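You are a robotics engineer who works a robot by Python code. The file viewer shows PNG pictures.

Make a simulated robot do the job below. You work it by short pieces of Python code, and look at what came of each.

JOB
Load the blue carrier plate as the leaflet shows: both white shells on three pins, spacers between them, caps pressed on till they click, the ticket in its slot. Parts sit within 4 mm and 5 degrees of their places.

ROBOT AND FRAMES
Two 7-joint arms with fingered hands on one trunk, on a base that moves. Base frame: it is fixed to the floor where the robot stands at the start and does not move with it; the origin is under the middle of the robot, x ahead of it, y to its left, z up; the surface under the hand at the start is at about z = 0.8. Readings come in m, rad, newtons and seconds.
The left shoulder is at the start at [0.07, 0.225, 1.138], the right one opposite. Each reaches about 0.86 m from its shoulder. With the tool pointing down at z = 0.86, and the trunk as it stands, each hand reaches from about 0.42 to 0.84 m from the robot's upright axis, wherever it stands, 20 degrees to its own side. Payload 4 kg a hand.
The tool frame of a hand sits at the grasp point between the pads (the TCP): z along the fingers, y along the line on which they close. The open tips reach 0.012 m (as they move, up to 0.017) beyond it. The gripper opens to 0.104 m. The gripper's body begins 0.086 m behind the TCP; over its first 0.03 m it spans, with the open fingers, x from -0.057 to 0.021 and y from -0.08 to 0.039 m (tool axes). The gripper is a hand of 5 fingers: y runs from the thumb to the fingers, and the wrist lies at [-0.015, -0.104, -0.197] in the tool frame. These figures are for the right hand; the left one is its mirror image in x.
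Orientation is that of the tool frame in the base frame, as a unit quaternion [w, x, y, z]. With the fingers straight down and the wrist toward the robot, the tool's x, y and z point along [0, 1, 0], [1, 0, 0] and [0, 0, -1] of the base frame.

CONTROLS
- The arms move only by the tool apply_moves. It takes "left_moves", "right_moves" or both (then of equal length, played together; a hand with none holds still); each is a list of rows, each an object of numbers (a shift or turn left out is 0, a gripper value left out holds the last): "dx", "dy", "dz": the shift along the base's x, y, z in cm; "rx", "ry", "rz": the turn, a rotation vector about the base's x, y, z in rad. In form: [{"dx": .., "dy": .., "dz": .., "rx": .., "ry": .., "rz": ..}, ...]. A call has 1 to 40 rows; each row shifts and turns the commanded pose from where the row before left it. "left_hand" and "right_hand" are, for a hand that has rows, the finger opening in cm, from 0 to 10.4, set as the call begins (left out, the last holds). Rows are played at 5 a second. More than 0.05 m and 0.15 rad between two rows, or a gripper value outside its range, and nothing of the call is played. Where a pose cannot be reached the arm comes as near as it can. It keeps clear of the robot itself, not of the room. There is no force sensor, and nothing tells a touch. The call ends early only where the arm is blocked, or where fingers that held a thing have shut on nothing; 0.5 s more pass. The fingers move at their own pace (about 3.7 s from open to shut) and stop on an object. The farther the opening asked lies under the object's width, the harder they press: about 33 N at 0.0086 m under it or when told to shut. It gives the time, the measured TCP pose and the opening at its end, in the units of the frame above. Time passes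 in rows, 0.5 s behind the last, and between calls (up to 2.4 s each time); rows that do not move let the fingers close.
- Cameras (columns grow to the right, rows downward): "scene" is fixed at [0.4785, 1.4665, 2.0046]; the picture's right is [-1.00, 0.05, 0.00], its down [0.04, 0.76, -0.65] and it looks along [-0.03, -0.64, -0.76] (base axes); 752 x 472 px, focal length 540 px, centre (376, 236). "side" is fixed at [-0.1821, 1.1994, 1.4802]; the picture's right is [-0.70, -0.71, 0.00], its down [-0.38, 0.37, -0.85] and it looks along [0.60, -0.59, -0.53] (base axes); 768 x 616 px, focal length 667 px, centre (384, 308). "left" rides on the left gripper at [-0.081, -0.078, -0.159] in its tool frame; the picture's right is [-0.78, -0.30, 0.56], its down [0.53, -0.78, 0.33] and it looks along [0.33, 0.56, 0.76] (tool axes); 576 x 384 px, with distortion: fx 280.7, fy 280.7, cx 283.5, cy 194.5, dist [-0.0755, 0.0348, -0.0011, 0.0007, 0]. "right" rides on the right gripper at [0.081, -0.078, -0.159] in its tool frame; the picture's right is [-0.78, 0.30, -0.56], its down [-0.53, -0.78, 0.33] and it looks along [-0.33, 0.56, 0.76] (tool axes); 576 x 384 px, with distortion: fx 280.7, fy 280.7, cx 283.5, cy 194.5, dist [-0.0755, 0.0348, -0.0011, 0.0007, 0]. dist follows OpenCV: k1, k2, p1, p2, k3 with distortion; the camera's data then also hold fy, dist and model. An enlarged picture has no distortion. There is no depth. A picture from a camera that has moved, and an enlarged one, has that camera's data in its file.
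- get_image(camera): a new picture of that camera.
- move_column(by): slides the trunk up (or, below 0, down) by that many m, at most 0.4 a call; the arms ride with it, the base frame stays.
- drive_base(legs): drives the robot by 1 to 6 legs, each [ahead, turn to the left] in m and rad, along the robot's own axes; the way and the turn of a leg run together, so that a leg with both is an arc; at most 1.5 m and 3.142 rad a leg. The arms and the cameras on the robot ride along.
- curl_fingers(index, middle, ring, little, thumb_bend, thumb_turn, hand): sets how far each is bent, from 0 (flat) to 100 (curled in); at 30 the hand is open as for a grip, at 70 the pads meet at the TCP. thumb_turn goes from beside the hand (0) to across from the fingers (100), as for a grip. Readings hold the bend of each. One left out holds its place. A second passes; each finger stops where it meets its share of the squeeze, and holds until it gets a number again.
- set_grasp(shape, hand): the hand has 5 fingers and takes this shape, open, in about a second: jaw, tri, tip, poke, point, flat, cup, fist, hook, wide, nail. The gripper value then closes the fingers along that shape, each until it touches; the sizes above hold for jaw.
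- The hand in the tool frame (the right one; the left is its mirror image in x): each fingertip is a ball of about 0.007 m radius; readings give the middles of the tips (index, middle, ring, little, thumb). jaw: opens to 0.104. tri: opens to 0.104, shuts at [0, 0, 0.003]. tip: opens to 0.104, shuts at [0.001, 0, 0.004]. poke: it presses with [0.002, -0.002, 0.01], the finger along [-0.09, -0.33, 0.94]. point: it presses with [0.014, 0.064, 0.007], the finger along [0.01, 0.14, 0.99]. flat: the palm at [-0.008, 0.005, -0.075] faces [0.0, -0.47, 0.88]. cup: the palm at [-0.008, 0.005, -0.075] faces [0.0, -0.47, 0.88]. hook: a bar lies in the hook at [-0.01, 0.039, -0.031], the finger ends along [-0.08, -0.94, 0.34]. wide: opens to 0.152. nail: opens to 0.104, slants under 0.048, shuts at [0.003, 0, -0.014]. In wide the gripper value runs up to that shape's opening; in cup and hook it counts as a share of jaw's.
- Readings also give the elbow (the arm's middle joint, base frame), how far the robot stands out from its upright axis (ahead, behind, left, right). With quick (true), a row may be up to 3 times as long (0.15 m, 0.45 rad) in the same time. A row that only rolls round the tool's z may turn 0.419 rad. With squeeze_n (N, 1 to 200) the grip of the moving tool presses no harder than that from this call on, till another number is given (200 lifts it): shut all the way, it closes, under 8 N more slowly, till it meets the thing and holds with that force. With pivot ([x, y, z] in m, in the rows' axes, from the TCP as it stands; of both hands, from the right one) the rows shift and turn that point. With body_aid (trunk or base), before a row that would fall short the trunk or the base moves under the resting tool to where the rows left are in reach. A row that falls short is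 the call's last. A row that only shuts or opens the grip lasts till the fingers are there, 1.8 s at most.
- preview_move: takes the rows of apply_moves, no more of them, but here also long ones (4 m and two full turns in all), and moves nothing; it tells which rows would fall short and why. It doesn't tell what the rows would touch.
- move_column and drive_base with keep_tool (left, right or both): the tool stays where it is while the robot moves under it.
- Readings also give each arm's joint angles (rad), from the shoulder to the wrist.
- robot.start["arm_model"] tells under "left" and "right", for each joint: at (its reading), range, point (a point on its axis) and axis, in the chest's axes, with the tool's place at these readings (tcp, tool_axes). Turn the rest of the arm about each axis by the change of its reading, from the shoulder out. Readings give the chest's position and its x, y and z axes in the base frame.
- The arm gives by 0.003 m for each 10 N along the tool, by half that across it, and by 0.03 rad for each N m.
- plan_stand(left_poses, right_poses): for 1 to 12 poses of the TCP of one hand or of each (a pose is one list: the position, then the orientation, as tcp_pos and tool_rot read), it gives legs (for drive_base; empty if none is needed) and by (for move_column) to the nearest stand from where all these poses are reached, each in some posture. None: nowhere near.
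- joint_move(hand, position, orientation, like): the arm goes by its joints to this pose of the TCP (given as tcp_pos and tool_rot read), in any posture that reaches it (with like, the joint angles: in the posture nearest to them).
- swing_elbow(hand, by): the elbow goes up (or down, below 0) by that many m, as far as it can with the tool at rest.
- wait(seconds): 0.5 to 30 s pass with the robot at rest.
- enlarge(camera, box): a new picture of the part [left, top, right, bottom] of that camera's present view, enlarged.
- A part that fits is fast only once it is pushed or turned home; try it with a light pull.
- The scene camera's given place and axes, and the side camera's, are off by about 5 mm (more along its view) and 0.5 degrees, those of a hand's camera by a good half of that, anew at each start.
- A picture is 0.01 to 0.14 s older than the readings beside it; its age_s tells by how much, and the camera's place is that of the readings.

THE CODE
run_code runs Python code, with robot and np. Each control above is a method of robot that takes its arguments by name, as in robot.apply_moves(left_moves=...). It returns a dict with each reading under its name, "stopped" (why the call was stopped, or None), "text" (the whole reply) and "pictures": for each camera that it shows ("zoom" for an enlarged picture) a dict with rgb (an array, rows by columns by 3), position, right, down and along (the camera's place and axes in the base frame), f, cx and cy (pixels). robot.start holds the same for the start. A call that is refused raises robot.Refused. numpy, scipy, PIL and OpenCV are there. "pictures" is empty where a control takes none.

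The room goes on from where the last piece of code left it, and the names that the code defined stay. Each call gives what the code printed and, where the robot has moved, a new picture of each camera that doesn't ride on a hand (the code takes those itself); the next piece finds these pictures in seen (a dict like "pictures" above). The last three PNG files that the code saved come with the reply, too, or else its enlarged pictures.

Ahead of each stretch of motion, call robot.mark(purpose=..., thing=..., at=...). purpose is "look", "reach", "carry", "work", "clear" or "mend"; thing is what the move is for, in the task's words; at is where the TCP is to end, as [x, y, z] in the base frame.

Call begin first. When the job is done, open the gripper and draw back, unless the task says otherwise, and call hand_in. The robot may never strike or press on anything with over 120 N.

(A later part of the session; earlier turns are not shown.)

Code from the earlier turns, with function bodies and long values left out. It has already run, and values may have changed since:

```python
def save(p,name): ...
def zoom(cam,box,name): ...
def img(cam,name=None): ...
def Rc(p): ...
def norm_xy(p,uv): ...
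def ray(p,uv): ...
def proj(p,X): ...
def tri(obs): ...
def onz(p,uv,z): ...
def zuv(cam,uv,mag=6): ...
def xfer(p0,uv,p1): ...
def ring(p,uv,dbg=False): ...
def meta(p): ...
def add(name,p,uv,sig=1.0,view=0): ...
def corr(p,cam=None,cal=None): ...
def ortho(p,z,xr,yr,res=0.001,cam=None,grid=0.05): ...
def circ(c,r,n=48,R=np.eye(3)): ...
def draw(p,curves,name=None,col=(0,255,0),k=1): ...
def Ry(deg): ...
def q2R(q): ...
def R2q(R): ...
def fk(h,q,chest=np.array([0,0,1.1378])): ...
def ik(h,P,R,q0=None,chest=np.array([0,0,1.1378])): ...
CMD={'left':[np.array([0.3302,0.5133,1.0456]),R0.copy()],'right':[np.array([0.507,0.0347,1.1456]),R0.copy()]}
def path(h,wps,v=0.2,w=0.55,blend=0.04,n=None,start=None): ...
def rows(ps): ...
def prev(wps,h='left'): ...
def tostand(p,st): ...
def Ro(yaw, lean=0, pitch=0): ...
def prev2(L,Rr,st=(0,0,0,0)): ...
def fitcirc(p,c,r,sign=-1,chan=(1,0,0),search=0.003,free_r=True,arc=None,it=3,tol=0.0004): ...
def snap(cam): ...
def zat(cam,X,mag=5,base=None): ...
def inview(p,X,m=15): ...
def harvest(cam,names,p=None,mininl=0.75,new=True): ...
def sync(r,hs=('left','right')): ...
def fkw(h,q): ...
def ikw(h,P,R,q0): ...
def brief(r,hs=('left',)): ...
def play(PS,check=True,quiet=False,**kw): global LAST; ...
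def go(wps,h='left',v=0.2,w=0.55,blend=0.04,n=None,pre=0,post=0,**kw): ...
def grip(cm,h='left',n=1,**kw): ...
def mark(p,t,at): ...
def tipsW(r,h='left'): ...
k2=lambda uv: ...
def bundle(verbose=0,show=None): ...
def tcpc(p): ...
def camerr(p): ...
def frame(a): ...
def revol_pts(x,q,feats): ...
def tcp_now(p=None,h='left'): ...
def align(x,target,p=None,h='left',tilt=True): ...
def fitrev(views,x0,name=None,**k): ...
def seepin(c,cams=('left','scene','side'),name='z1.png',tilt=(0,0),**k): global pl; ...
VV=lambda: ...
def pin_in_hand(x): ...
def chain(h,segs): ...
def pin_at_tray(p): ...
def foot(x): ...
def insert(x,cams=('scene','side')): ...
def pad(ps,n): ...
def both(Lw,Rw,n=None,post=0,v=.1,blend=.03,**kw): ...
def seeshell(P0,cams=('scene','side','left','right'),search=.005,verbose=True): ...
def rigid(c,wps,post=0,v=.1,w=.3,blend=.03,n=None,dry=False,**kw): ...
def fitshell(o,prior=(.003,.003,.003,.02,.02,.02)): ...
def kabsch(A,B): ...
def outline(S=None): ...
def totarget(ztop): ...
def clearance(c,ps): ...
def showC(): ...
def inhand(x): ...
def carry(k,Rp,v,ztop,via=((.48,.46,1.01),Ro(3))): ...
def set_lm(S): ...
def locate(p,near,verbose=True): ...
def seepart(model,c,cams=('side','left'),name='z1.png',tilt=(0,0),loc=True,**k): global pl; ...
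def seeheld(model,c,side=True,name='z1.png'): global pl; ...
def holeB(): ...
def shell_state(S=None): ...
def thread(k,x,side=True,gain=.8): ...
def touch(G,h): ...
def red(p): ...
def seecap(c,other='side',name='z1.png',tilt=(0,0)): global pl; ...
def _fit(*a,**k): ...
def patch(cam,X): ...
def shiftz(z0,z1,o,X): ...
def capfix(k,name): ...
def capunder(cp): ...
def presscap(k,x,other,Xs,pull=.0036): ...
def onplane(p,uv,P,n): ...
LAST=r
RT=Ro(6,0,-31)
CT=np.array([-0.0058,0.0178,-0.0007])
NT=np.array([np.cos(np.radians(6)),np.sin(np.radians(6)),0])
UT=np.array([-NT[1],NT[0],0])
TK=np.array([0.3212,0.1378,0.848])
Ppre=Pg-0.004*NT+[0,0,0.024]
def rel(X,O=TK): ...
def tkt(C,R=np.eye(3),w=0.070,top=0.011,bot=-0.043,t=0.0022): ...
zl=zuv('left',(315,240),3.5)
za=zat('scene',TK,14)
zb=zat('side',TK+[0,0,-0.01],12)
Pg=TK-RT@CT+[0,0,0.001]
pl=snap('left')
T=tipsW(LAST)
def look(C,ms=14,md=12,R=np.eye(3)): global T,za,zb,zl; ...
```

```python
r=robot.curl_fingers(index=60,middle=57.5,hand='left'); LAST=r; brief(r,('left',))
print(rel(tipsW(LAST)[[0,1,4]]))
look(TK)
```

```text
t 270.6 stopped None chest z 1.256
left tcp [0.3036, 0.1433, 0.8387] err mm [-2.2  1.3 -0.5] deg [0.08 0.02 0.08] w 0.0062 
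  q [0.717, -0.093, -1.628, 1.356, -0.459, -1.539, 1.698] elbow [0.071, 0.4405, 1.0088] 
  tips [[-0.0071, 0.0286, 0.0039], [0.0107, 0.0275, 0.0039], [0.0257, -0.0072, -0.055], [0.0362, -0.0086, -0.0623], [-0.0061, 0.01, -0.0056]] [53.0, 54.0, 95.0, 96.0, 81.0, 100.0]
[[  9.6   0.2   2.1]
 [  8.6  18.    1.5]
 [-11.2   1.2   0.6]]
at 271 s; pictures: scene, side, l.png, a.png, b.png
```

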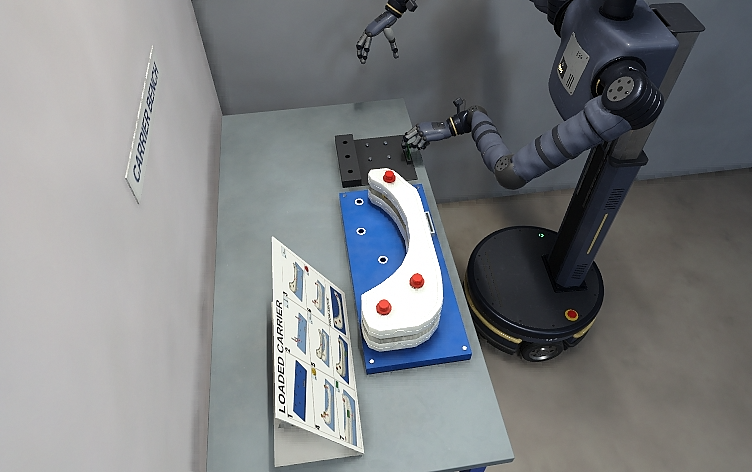

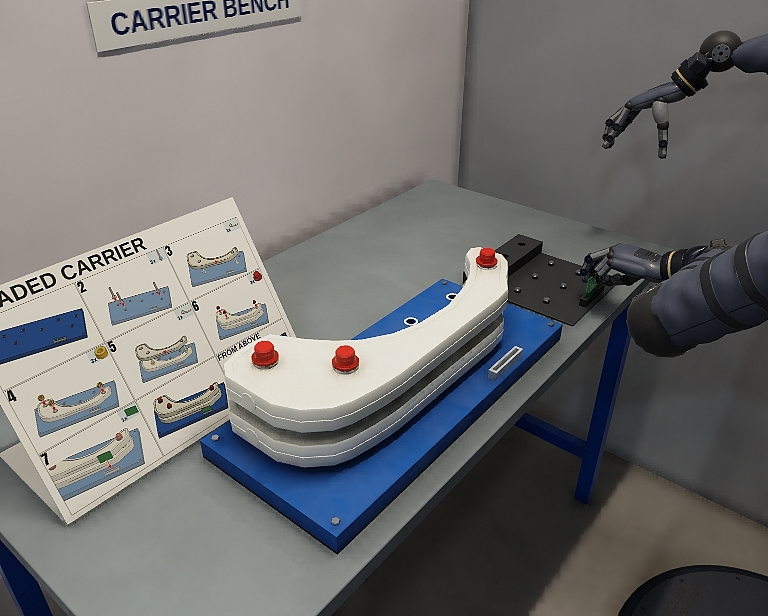

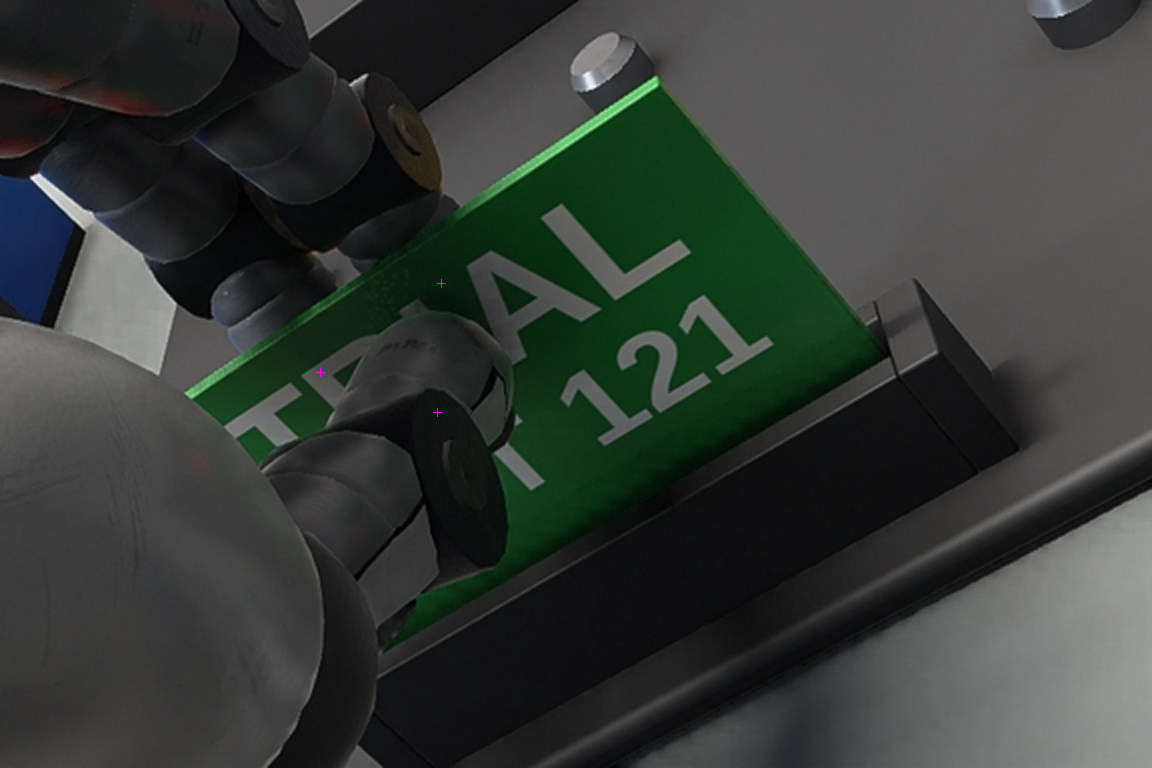

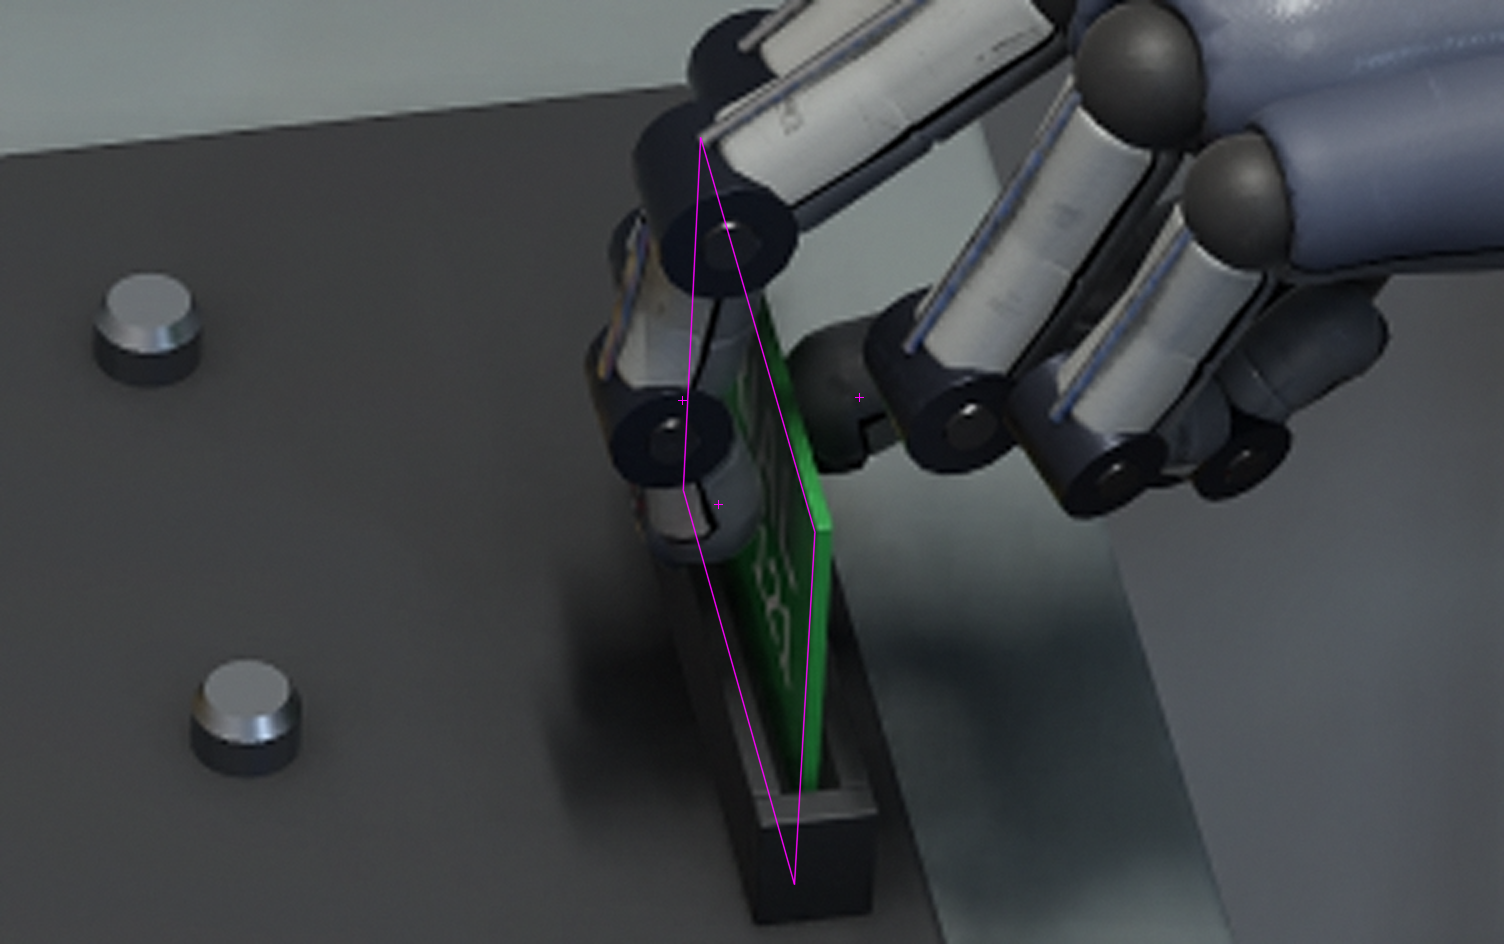

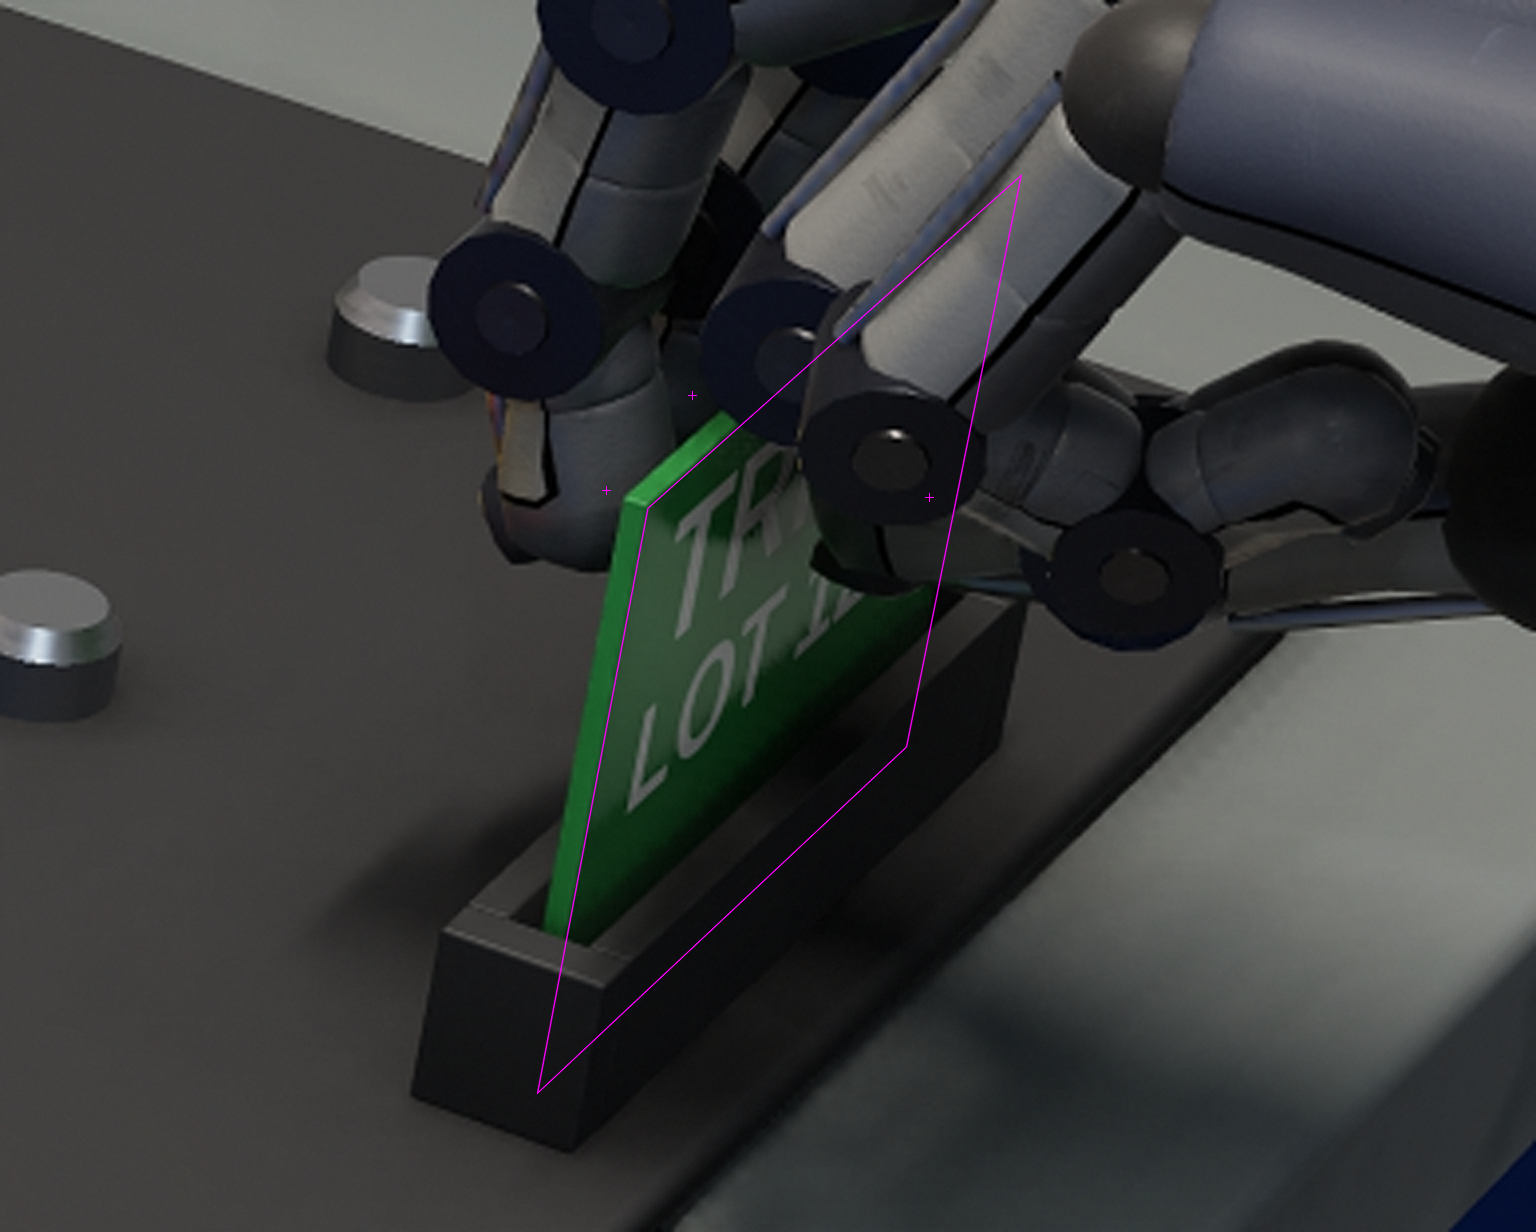

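```python
r=robot.get_image(camera='left'); print({k:v for k,v in r.items() if k.startswith('left') or k=='time'})
look(TK)
```

```text
{}
at 271 s; pictures: l.png, a.png, b.png
```

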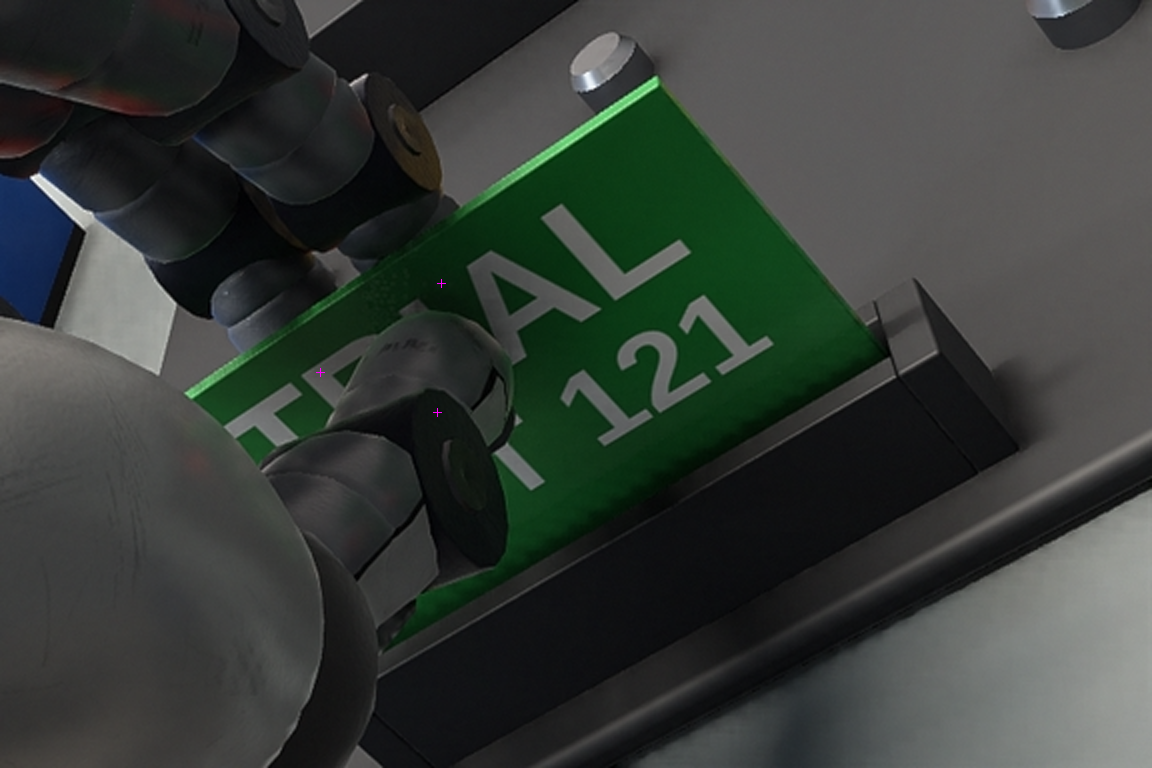

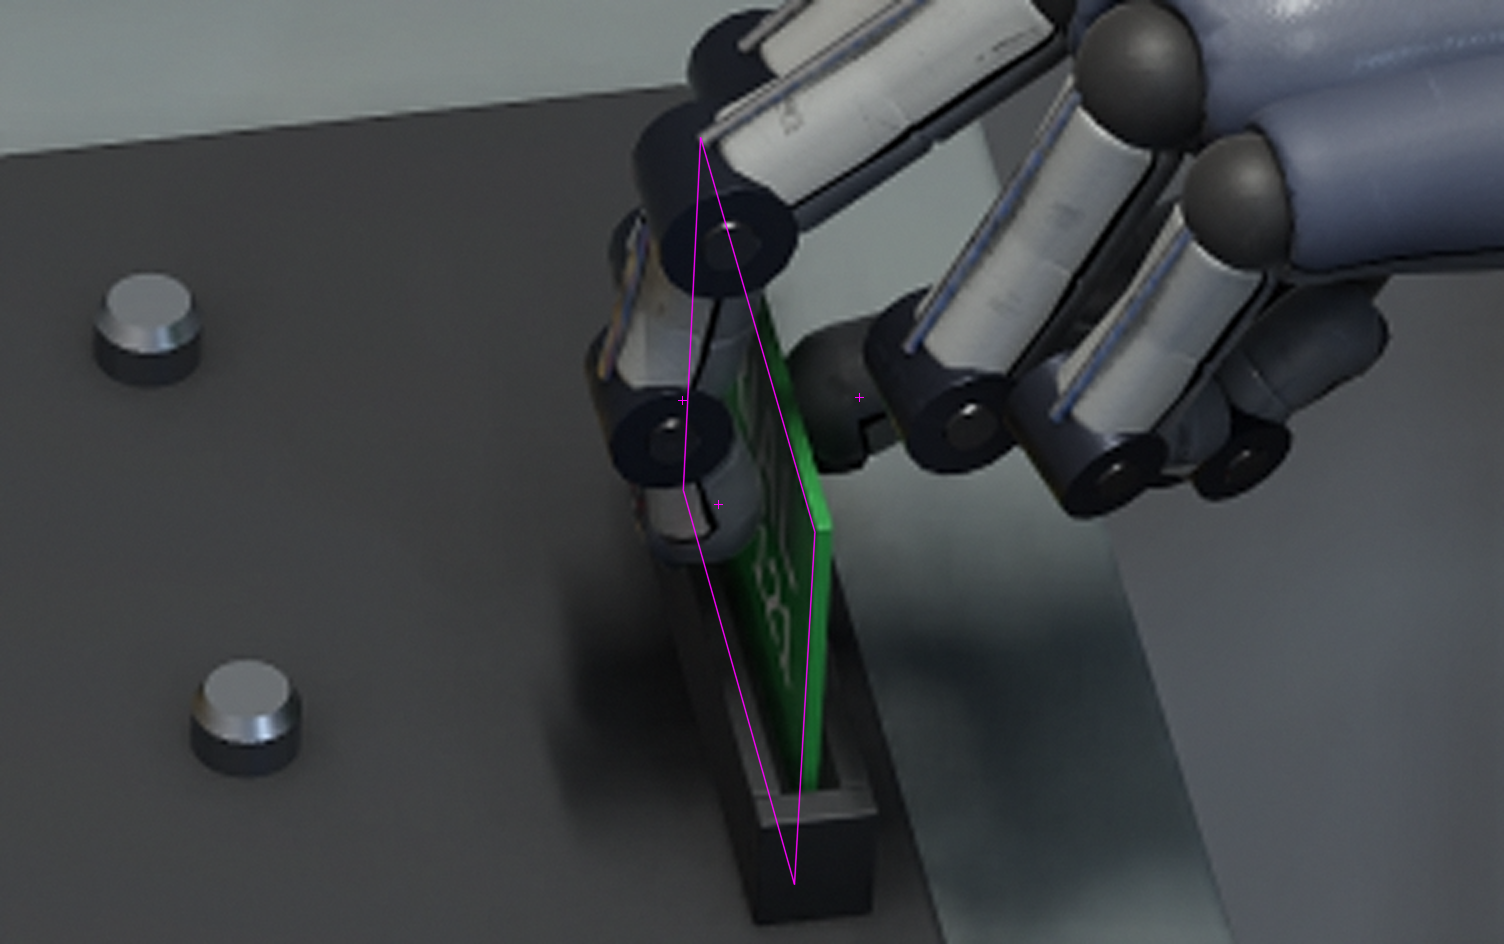

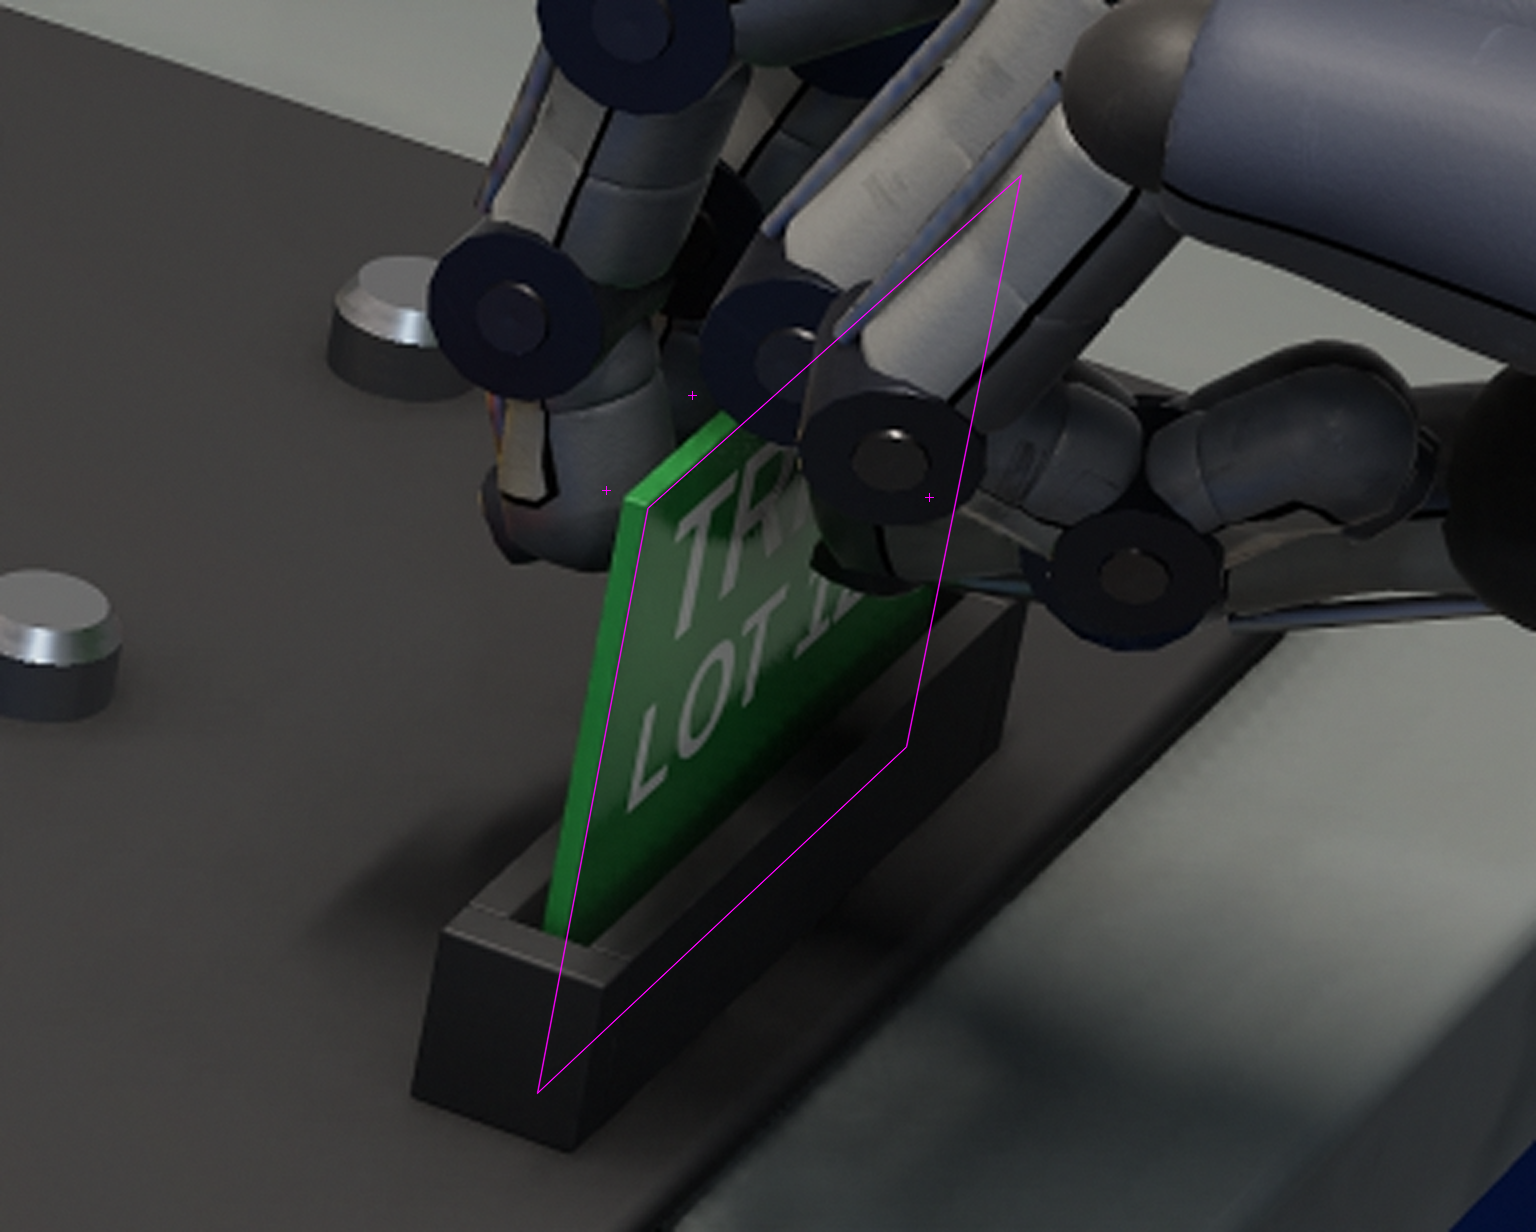

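```python
play({'left':[tuple(CMD['left'])]*2},check=False,quiet=True,squeeze_n=16)
r=robot.curl_fingers(index=60,middle=57,hand='left'); LAST=r; brief(r,('left',))
print(rel(tipsW(LAST)[[0,1,4]]))
look(TK)
```

```text
t 273.0 stopped None chest z 1.256
left tcp [0.3049, 0.1446, 0.8405] err mm [-0.9  2.6  1.3] deg [ 0.14 -0.04  0.18] w 0.0 
  q [0.717, -0.089, -1.628, 1.36, -0.461, -1.541, 1.698] elbow [0.0712, 0.443, 1.0092] 
  tips [[-0.0052, 0.0194, 0.004], [0.0105, 0.0262, 0.0038], [0.0257, -0.0072, -0.055], [0.0362, -0.0086, -0.0623], [-0.0042, 0.0101, -0.0044]] [59.0, 56.0, 95.0, 96.0, 77.0, 100.0]
[[ 3.2  3.3 -0.9]
 [ 8.9 19.   2.8]
 [-9.1  4.3  1.5]]
at 273 s; pictures: scene, side, l.png, a.png, b.png
```

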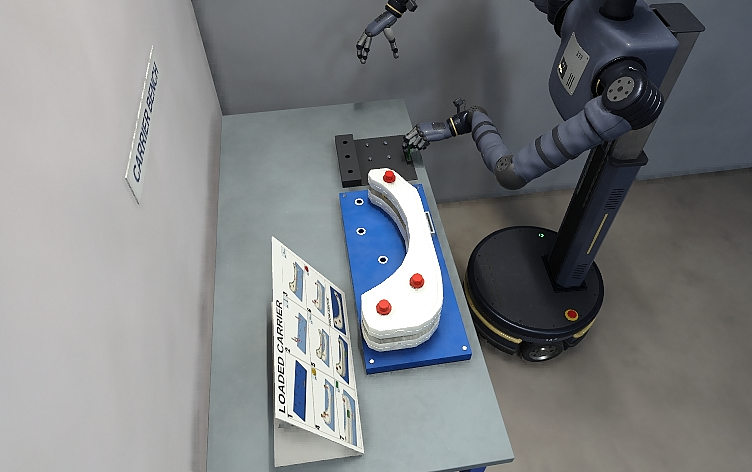

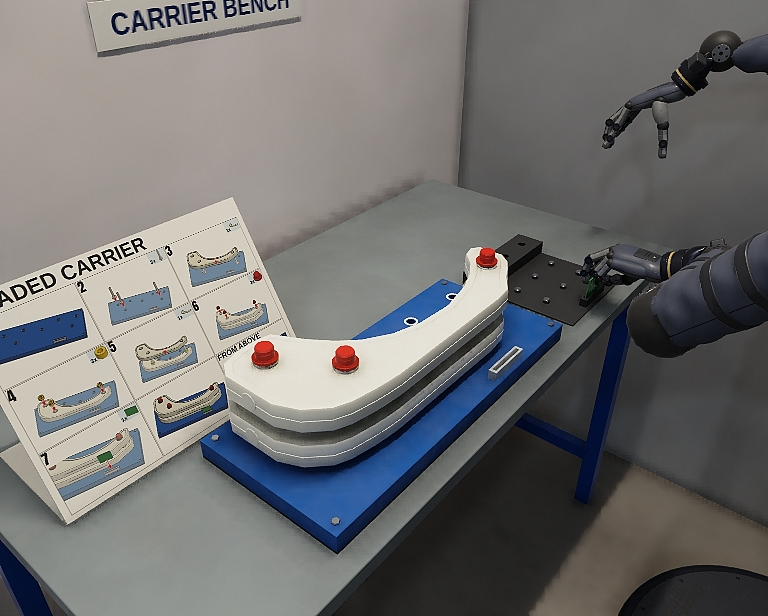

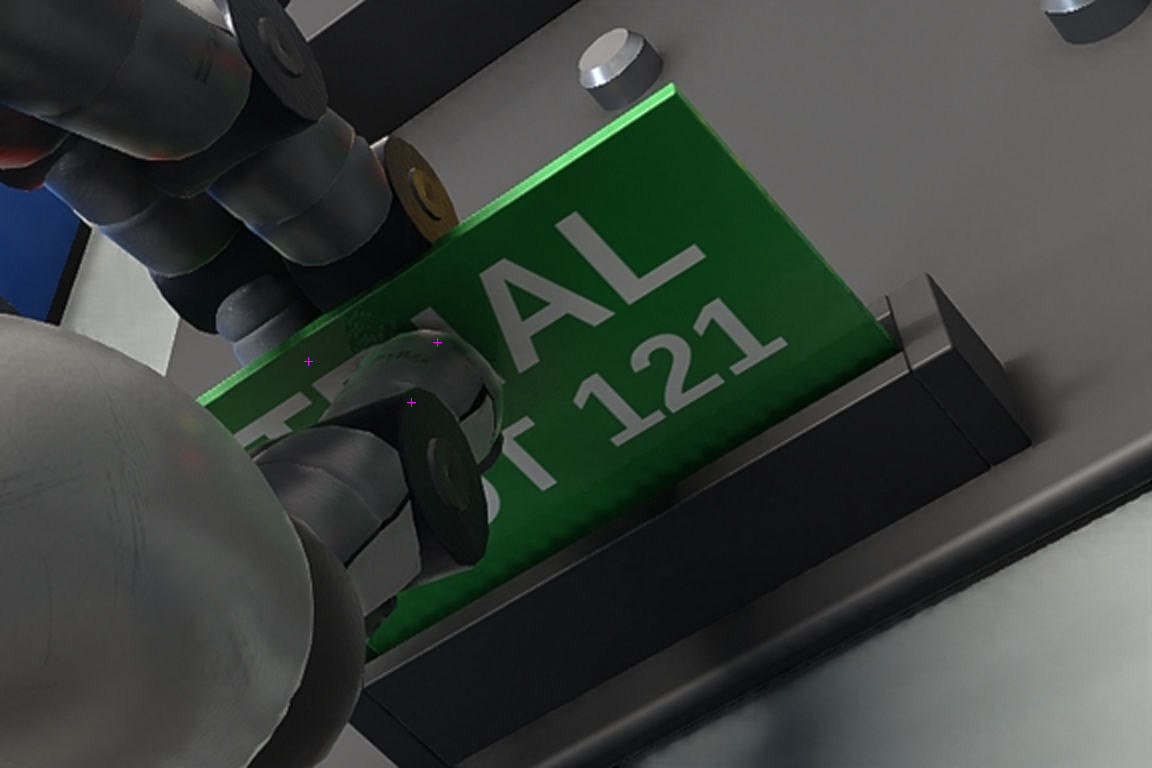

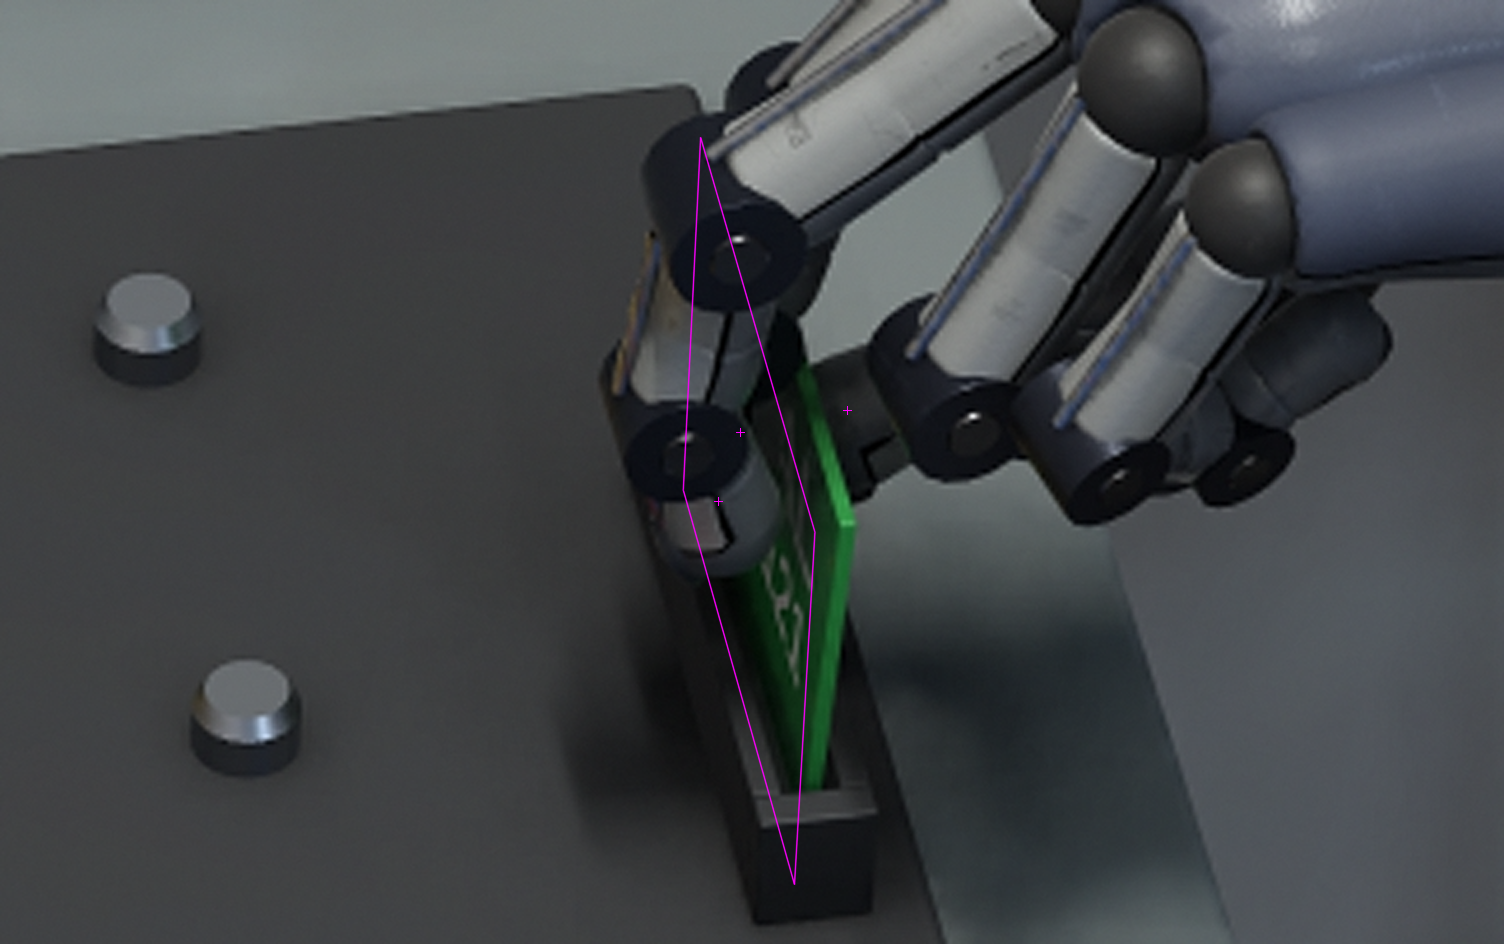

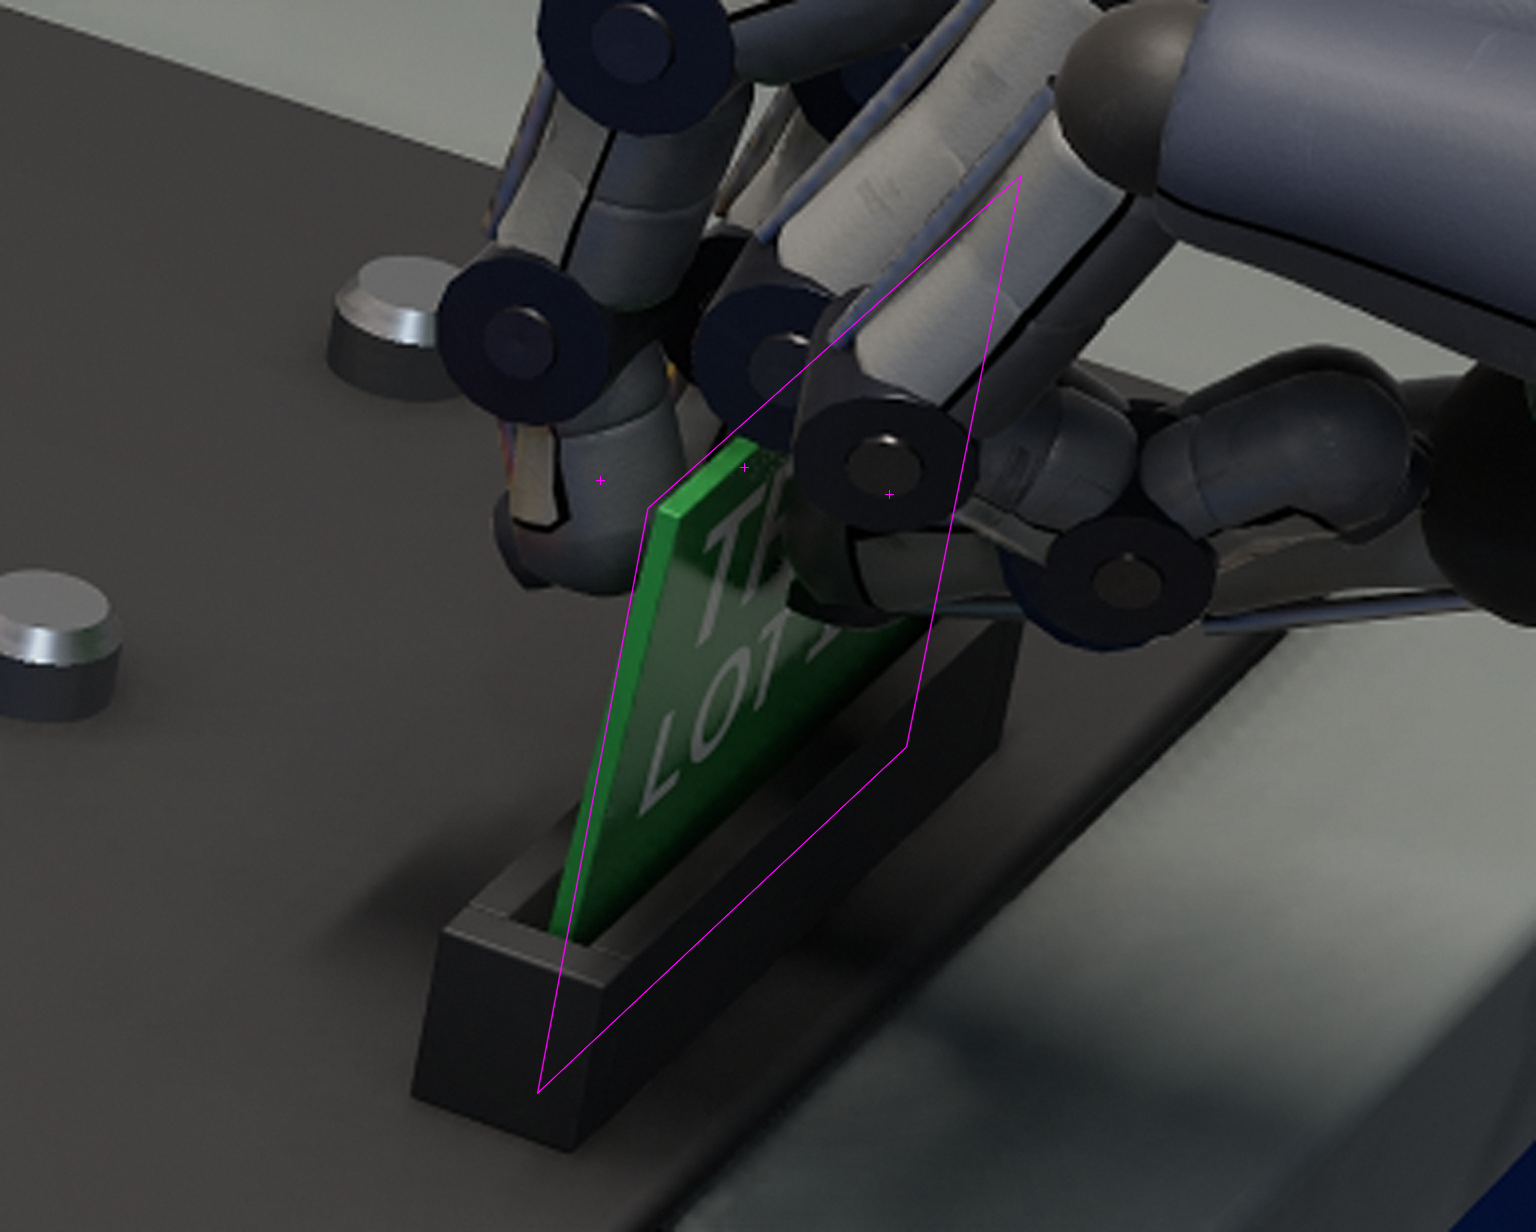

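```python
CT=np.array([-0.0047,0.0150,0.0])
SL=np.array([0.2865,0.4660,0.8471])
mark('carry','ticket',SL+[0,0,0.028]-Ro(6,0,-36)@CT)
C0=CMD['left'][0]+CMD['left'][1]@CT
R1=Ro(6,0,-36)
go([(C0+[0,0,0.03]+0.001*NT-R1@CT,R1)],v=0.035)
Cc=CMD['left'][0]+CMD['left'][1]@CT; print(rel(Cc))
look(np.array([TK[0],TK[1],TK[2]+0.03]))
```

```text
t 274.6 stopped None chest z 1.2561
left tcp [0.3058, 0.1433, 0.8672] err mm [-1.7  1.1 -0.9] deg [-0.   -0.05  0.05] w 0.0 
  q [0.696, -0.086, -1.602, 1.408, -0.572, -1.576, 1.656] elbow [0.0688, 0.4428, 1.0069] 
  tips [[-0.0079, 0.0213, 0.0053], [0.0105, 0.0262, 0.0038], [0.0257, -0.0072, -0.055], [0.0362, -0.0086, -0.0623], [-0.0038, 0.0106, -0.0034]] [58.0, 55.0, 95.0, 96.0, 75.0, 100.0]
[-1.   1.1 29. ]
at 275 s; pictures: scene, side, l.png, a.png, b.png
```

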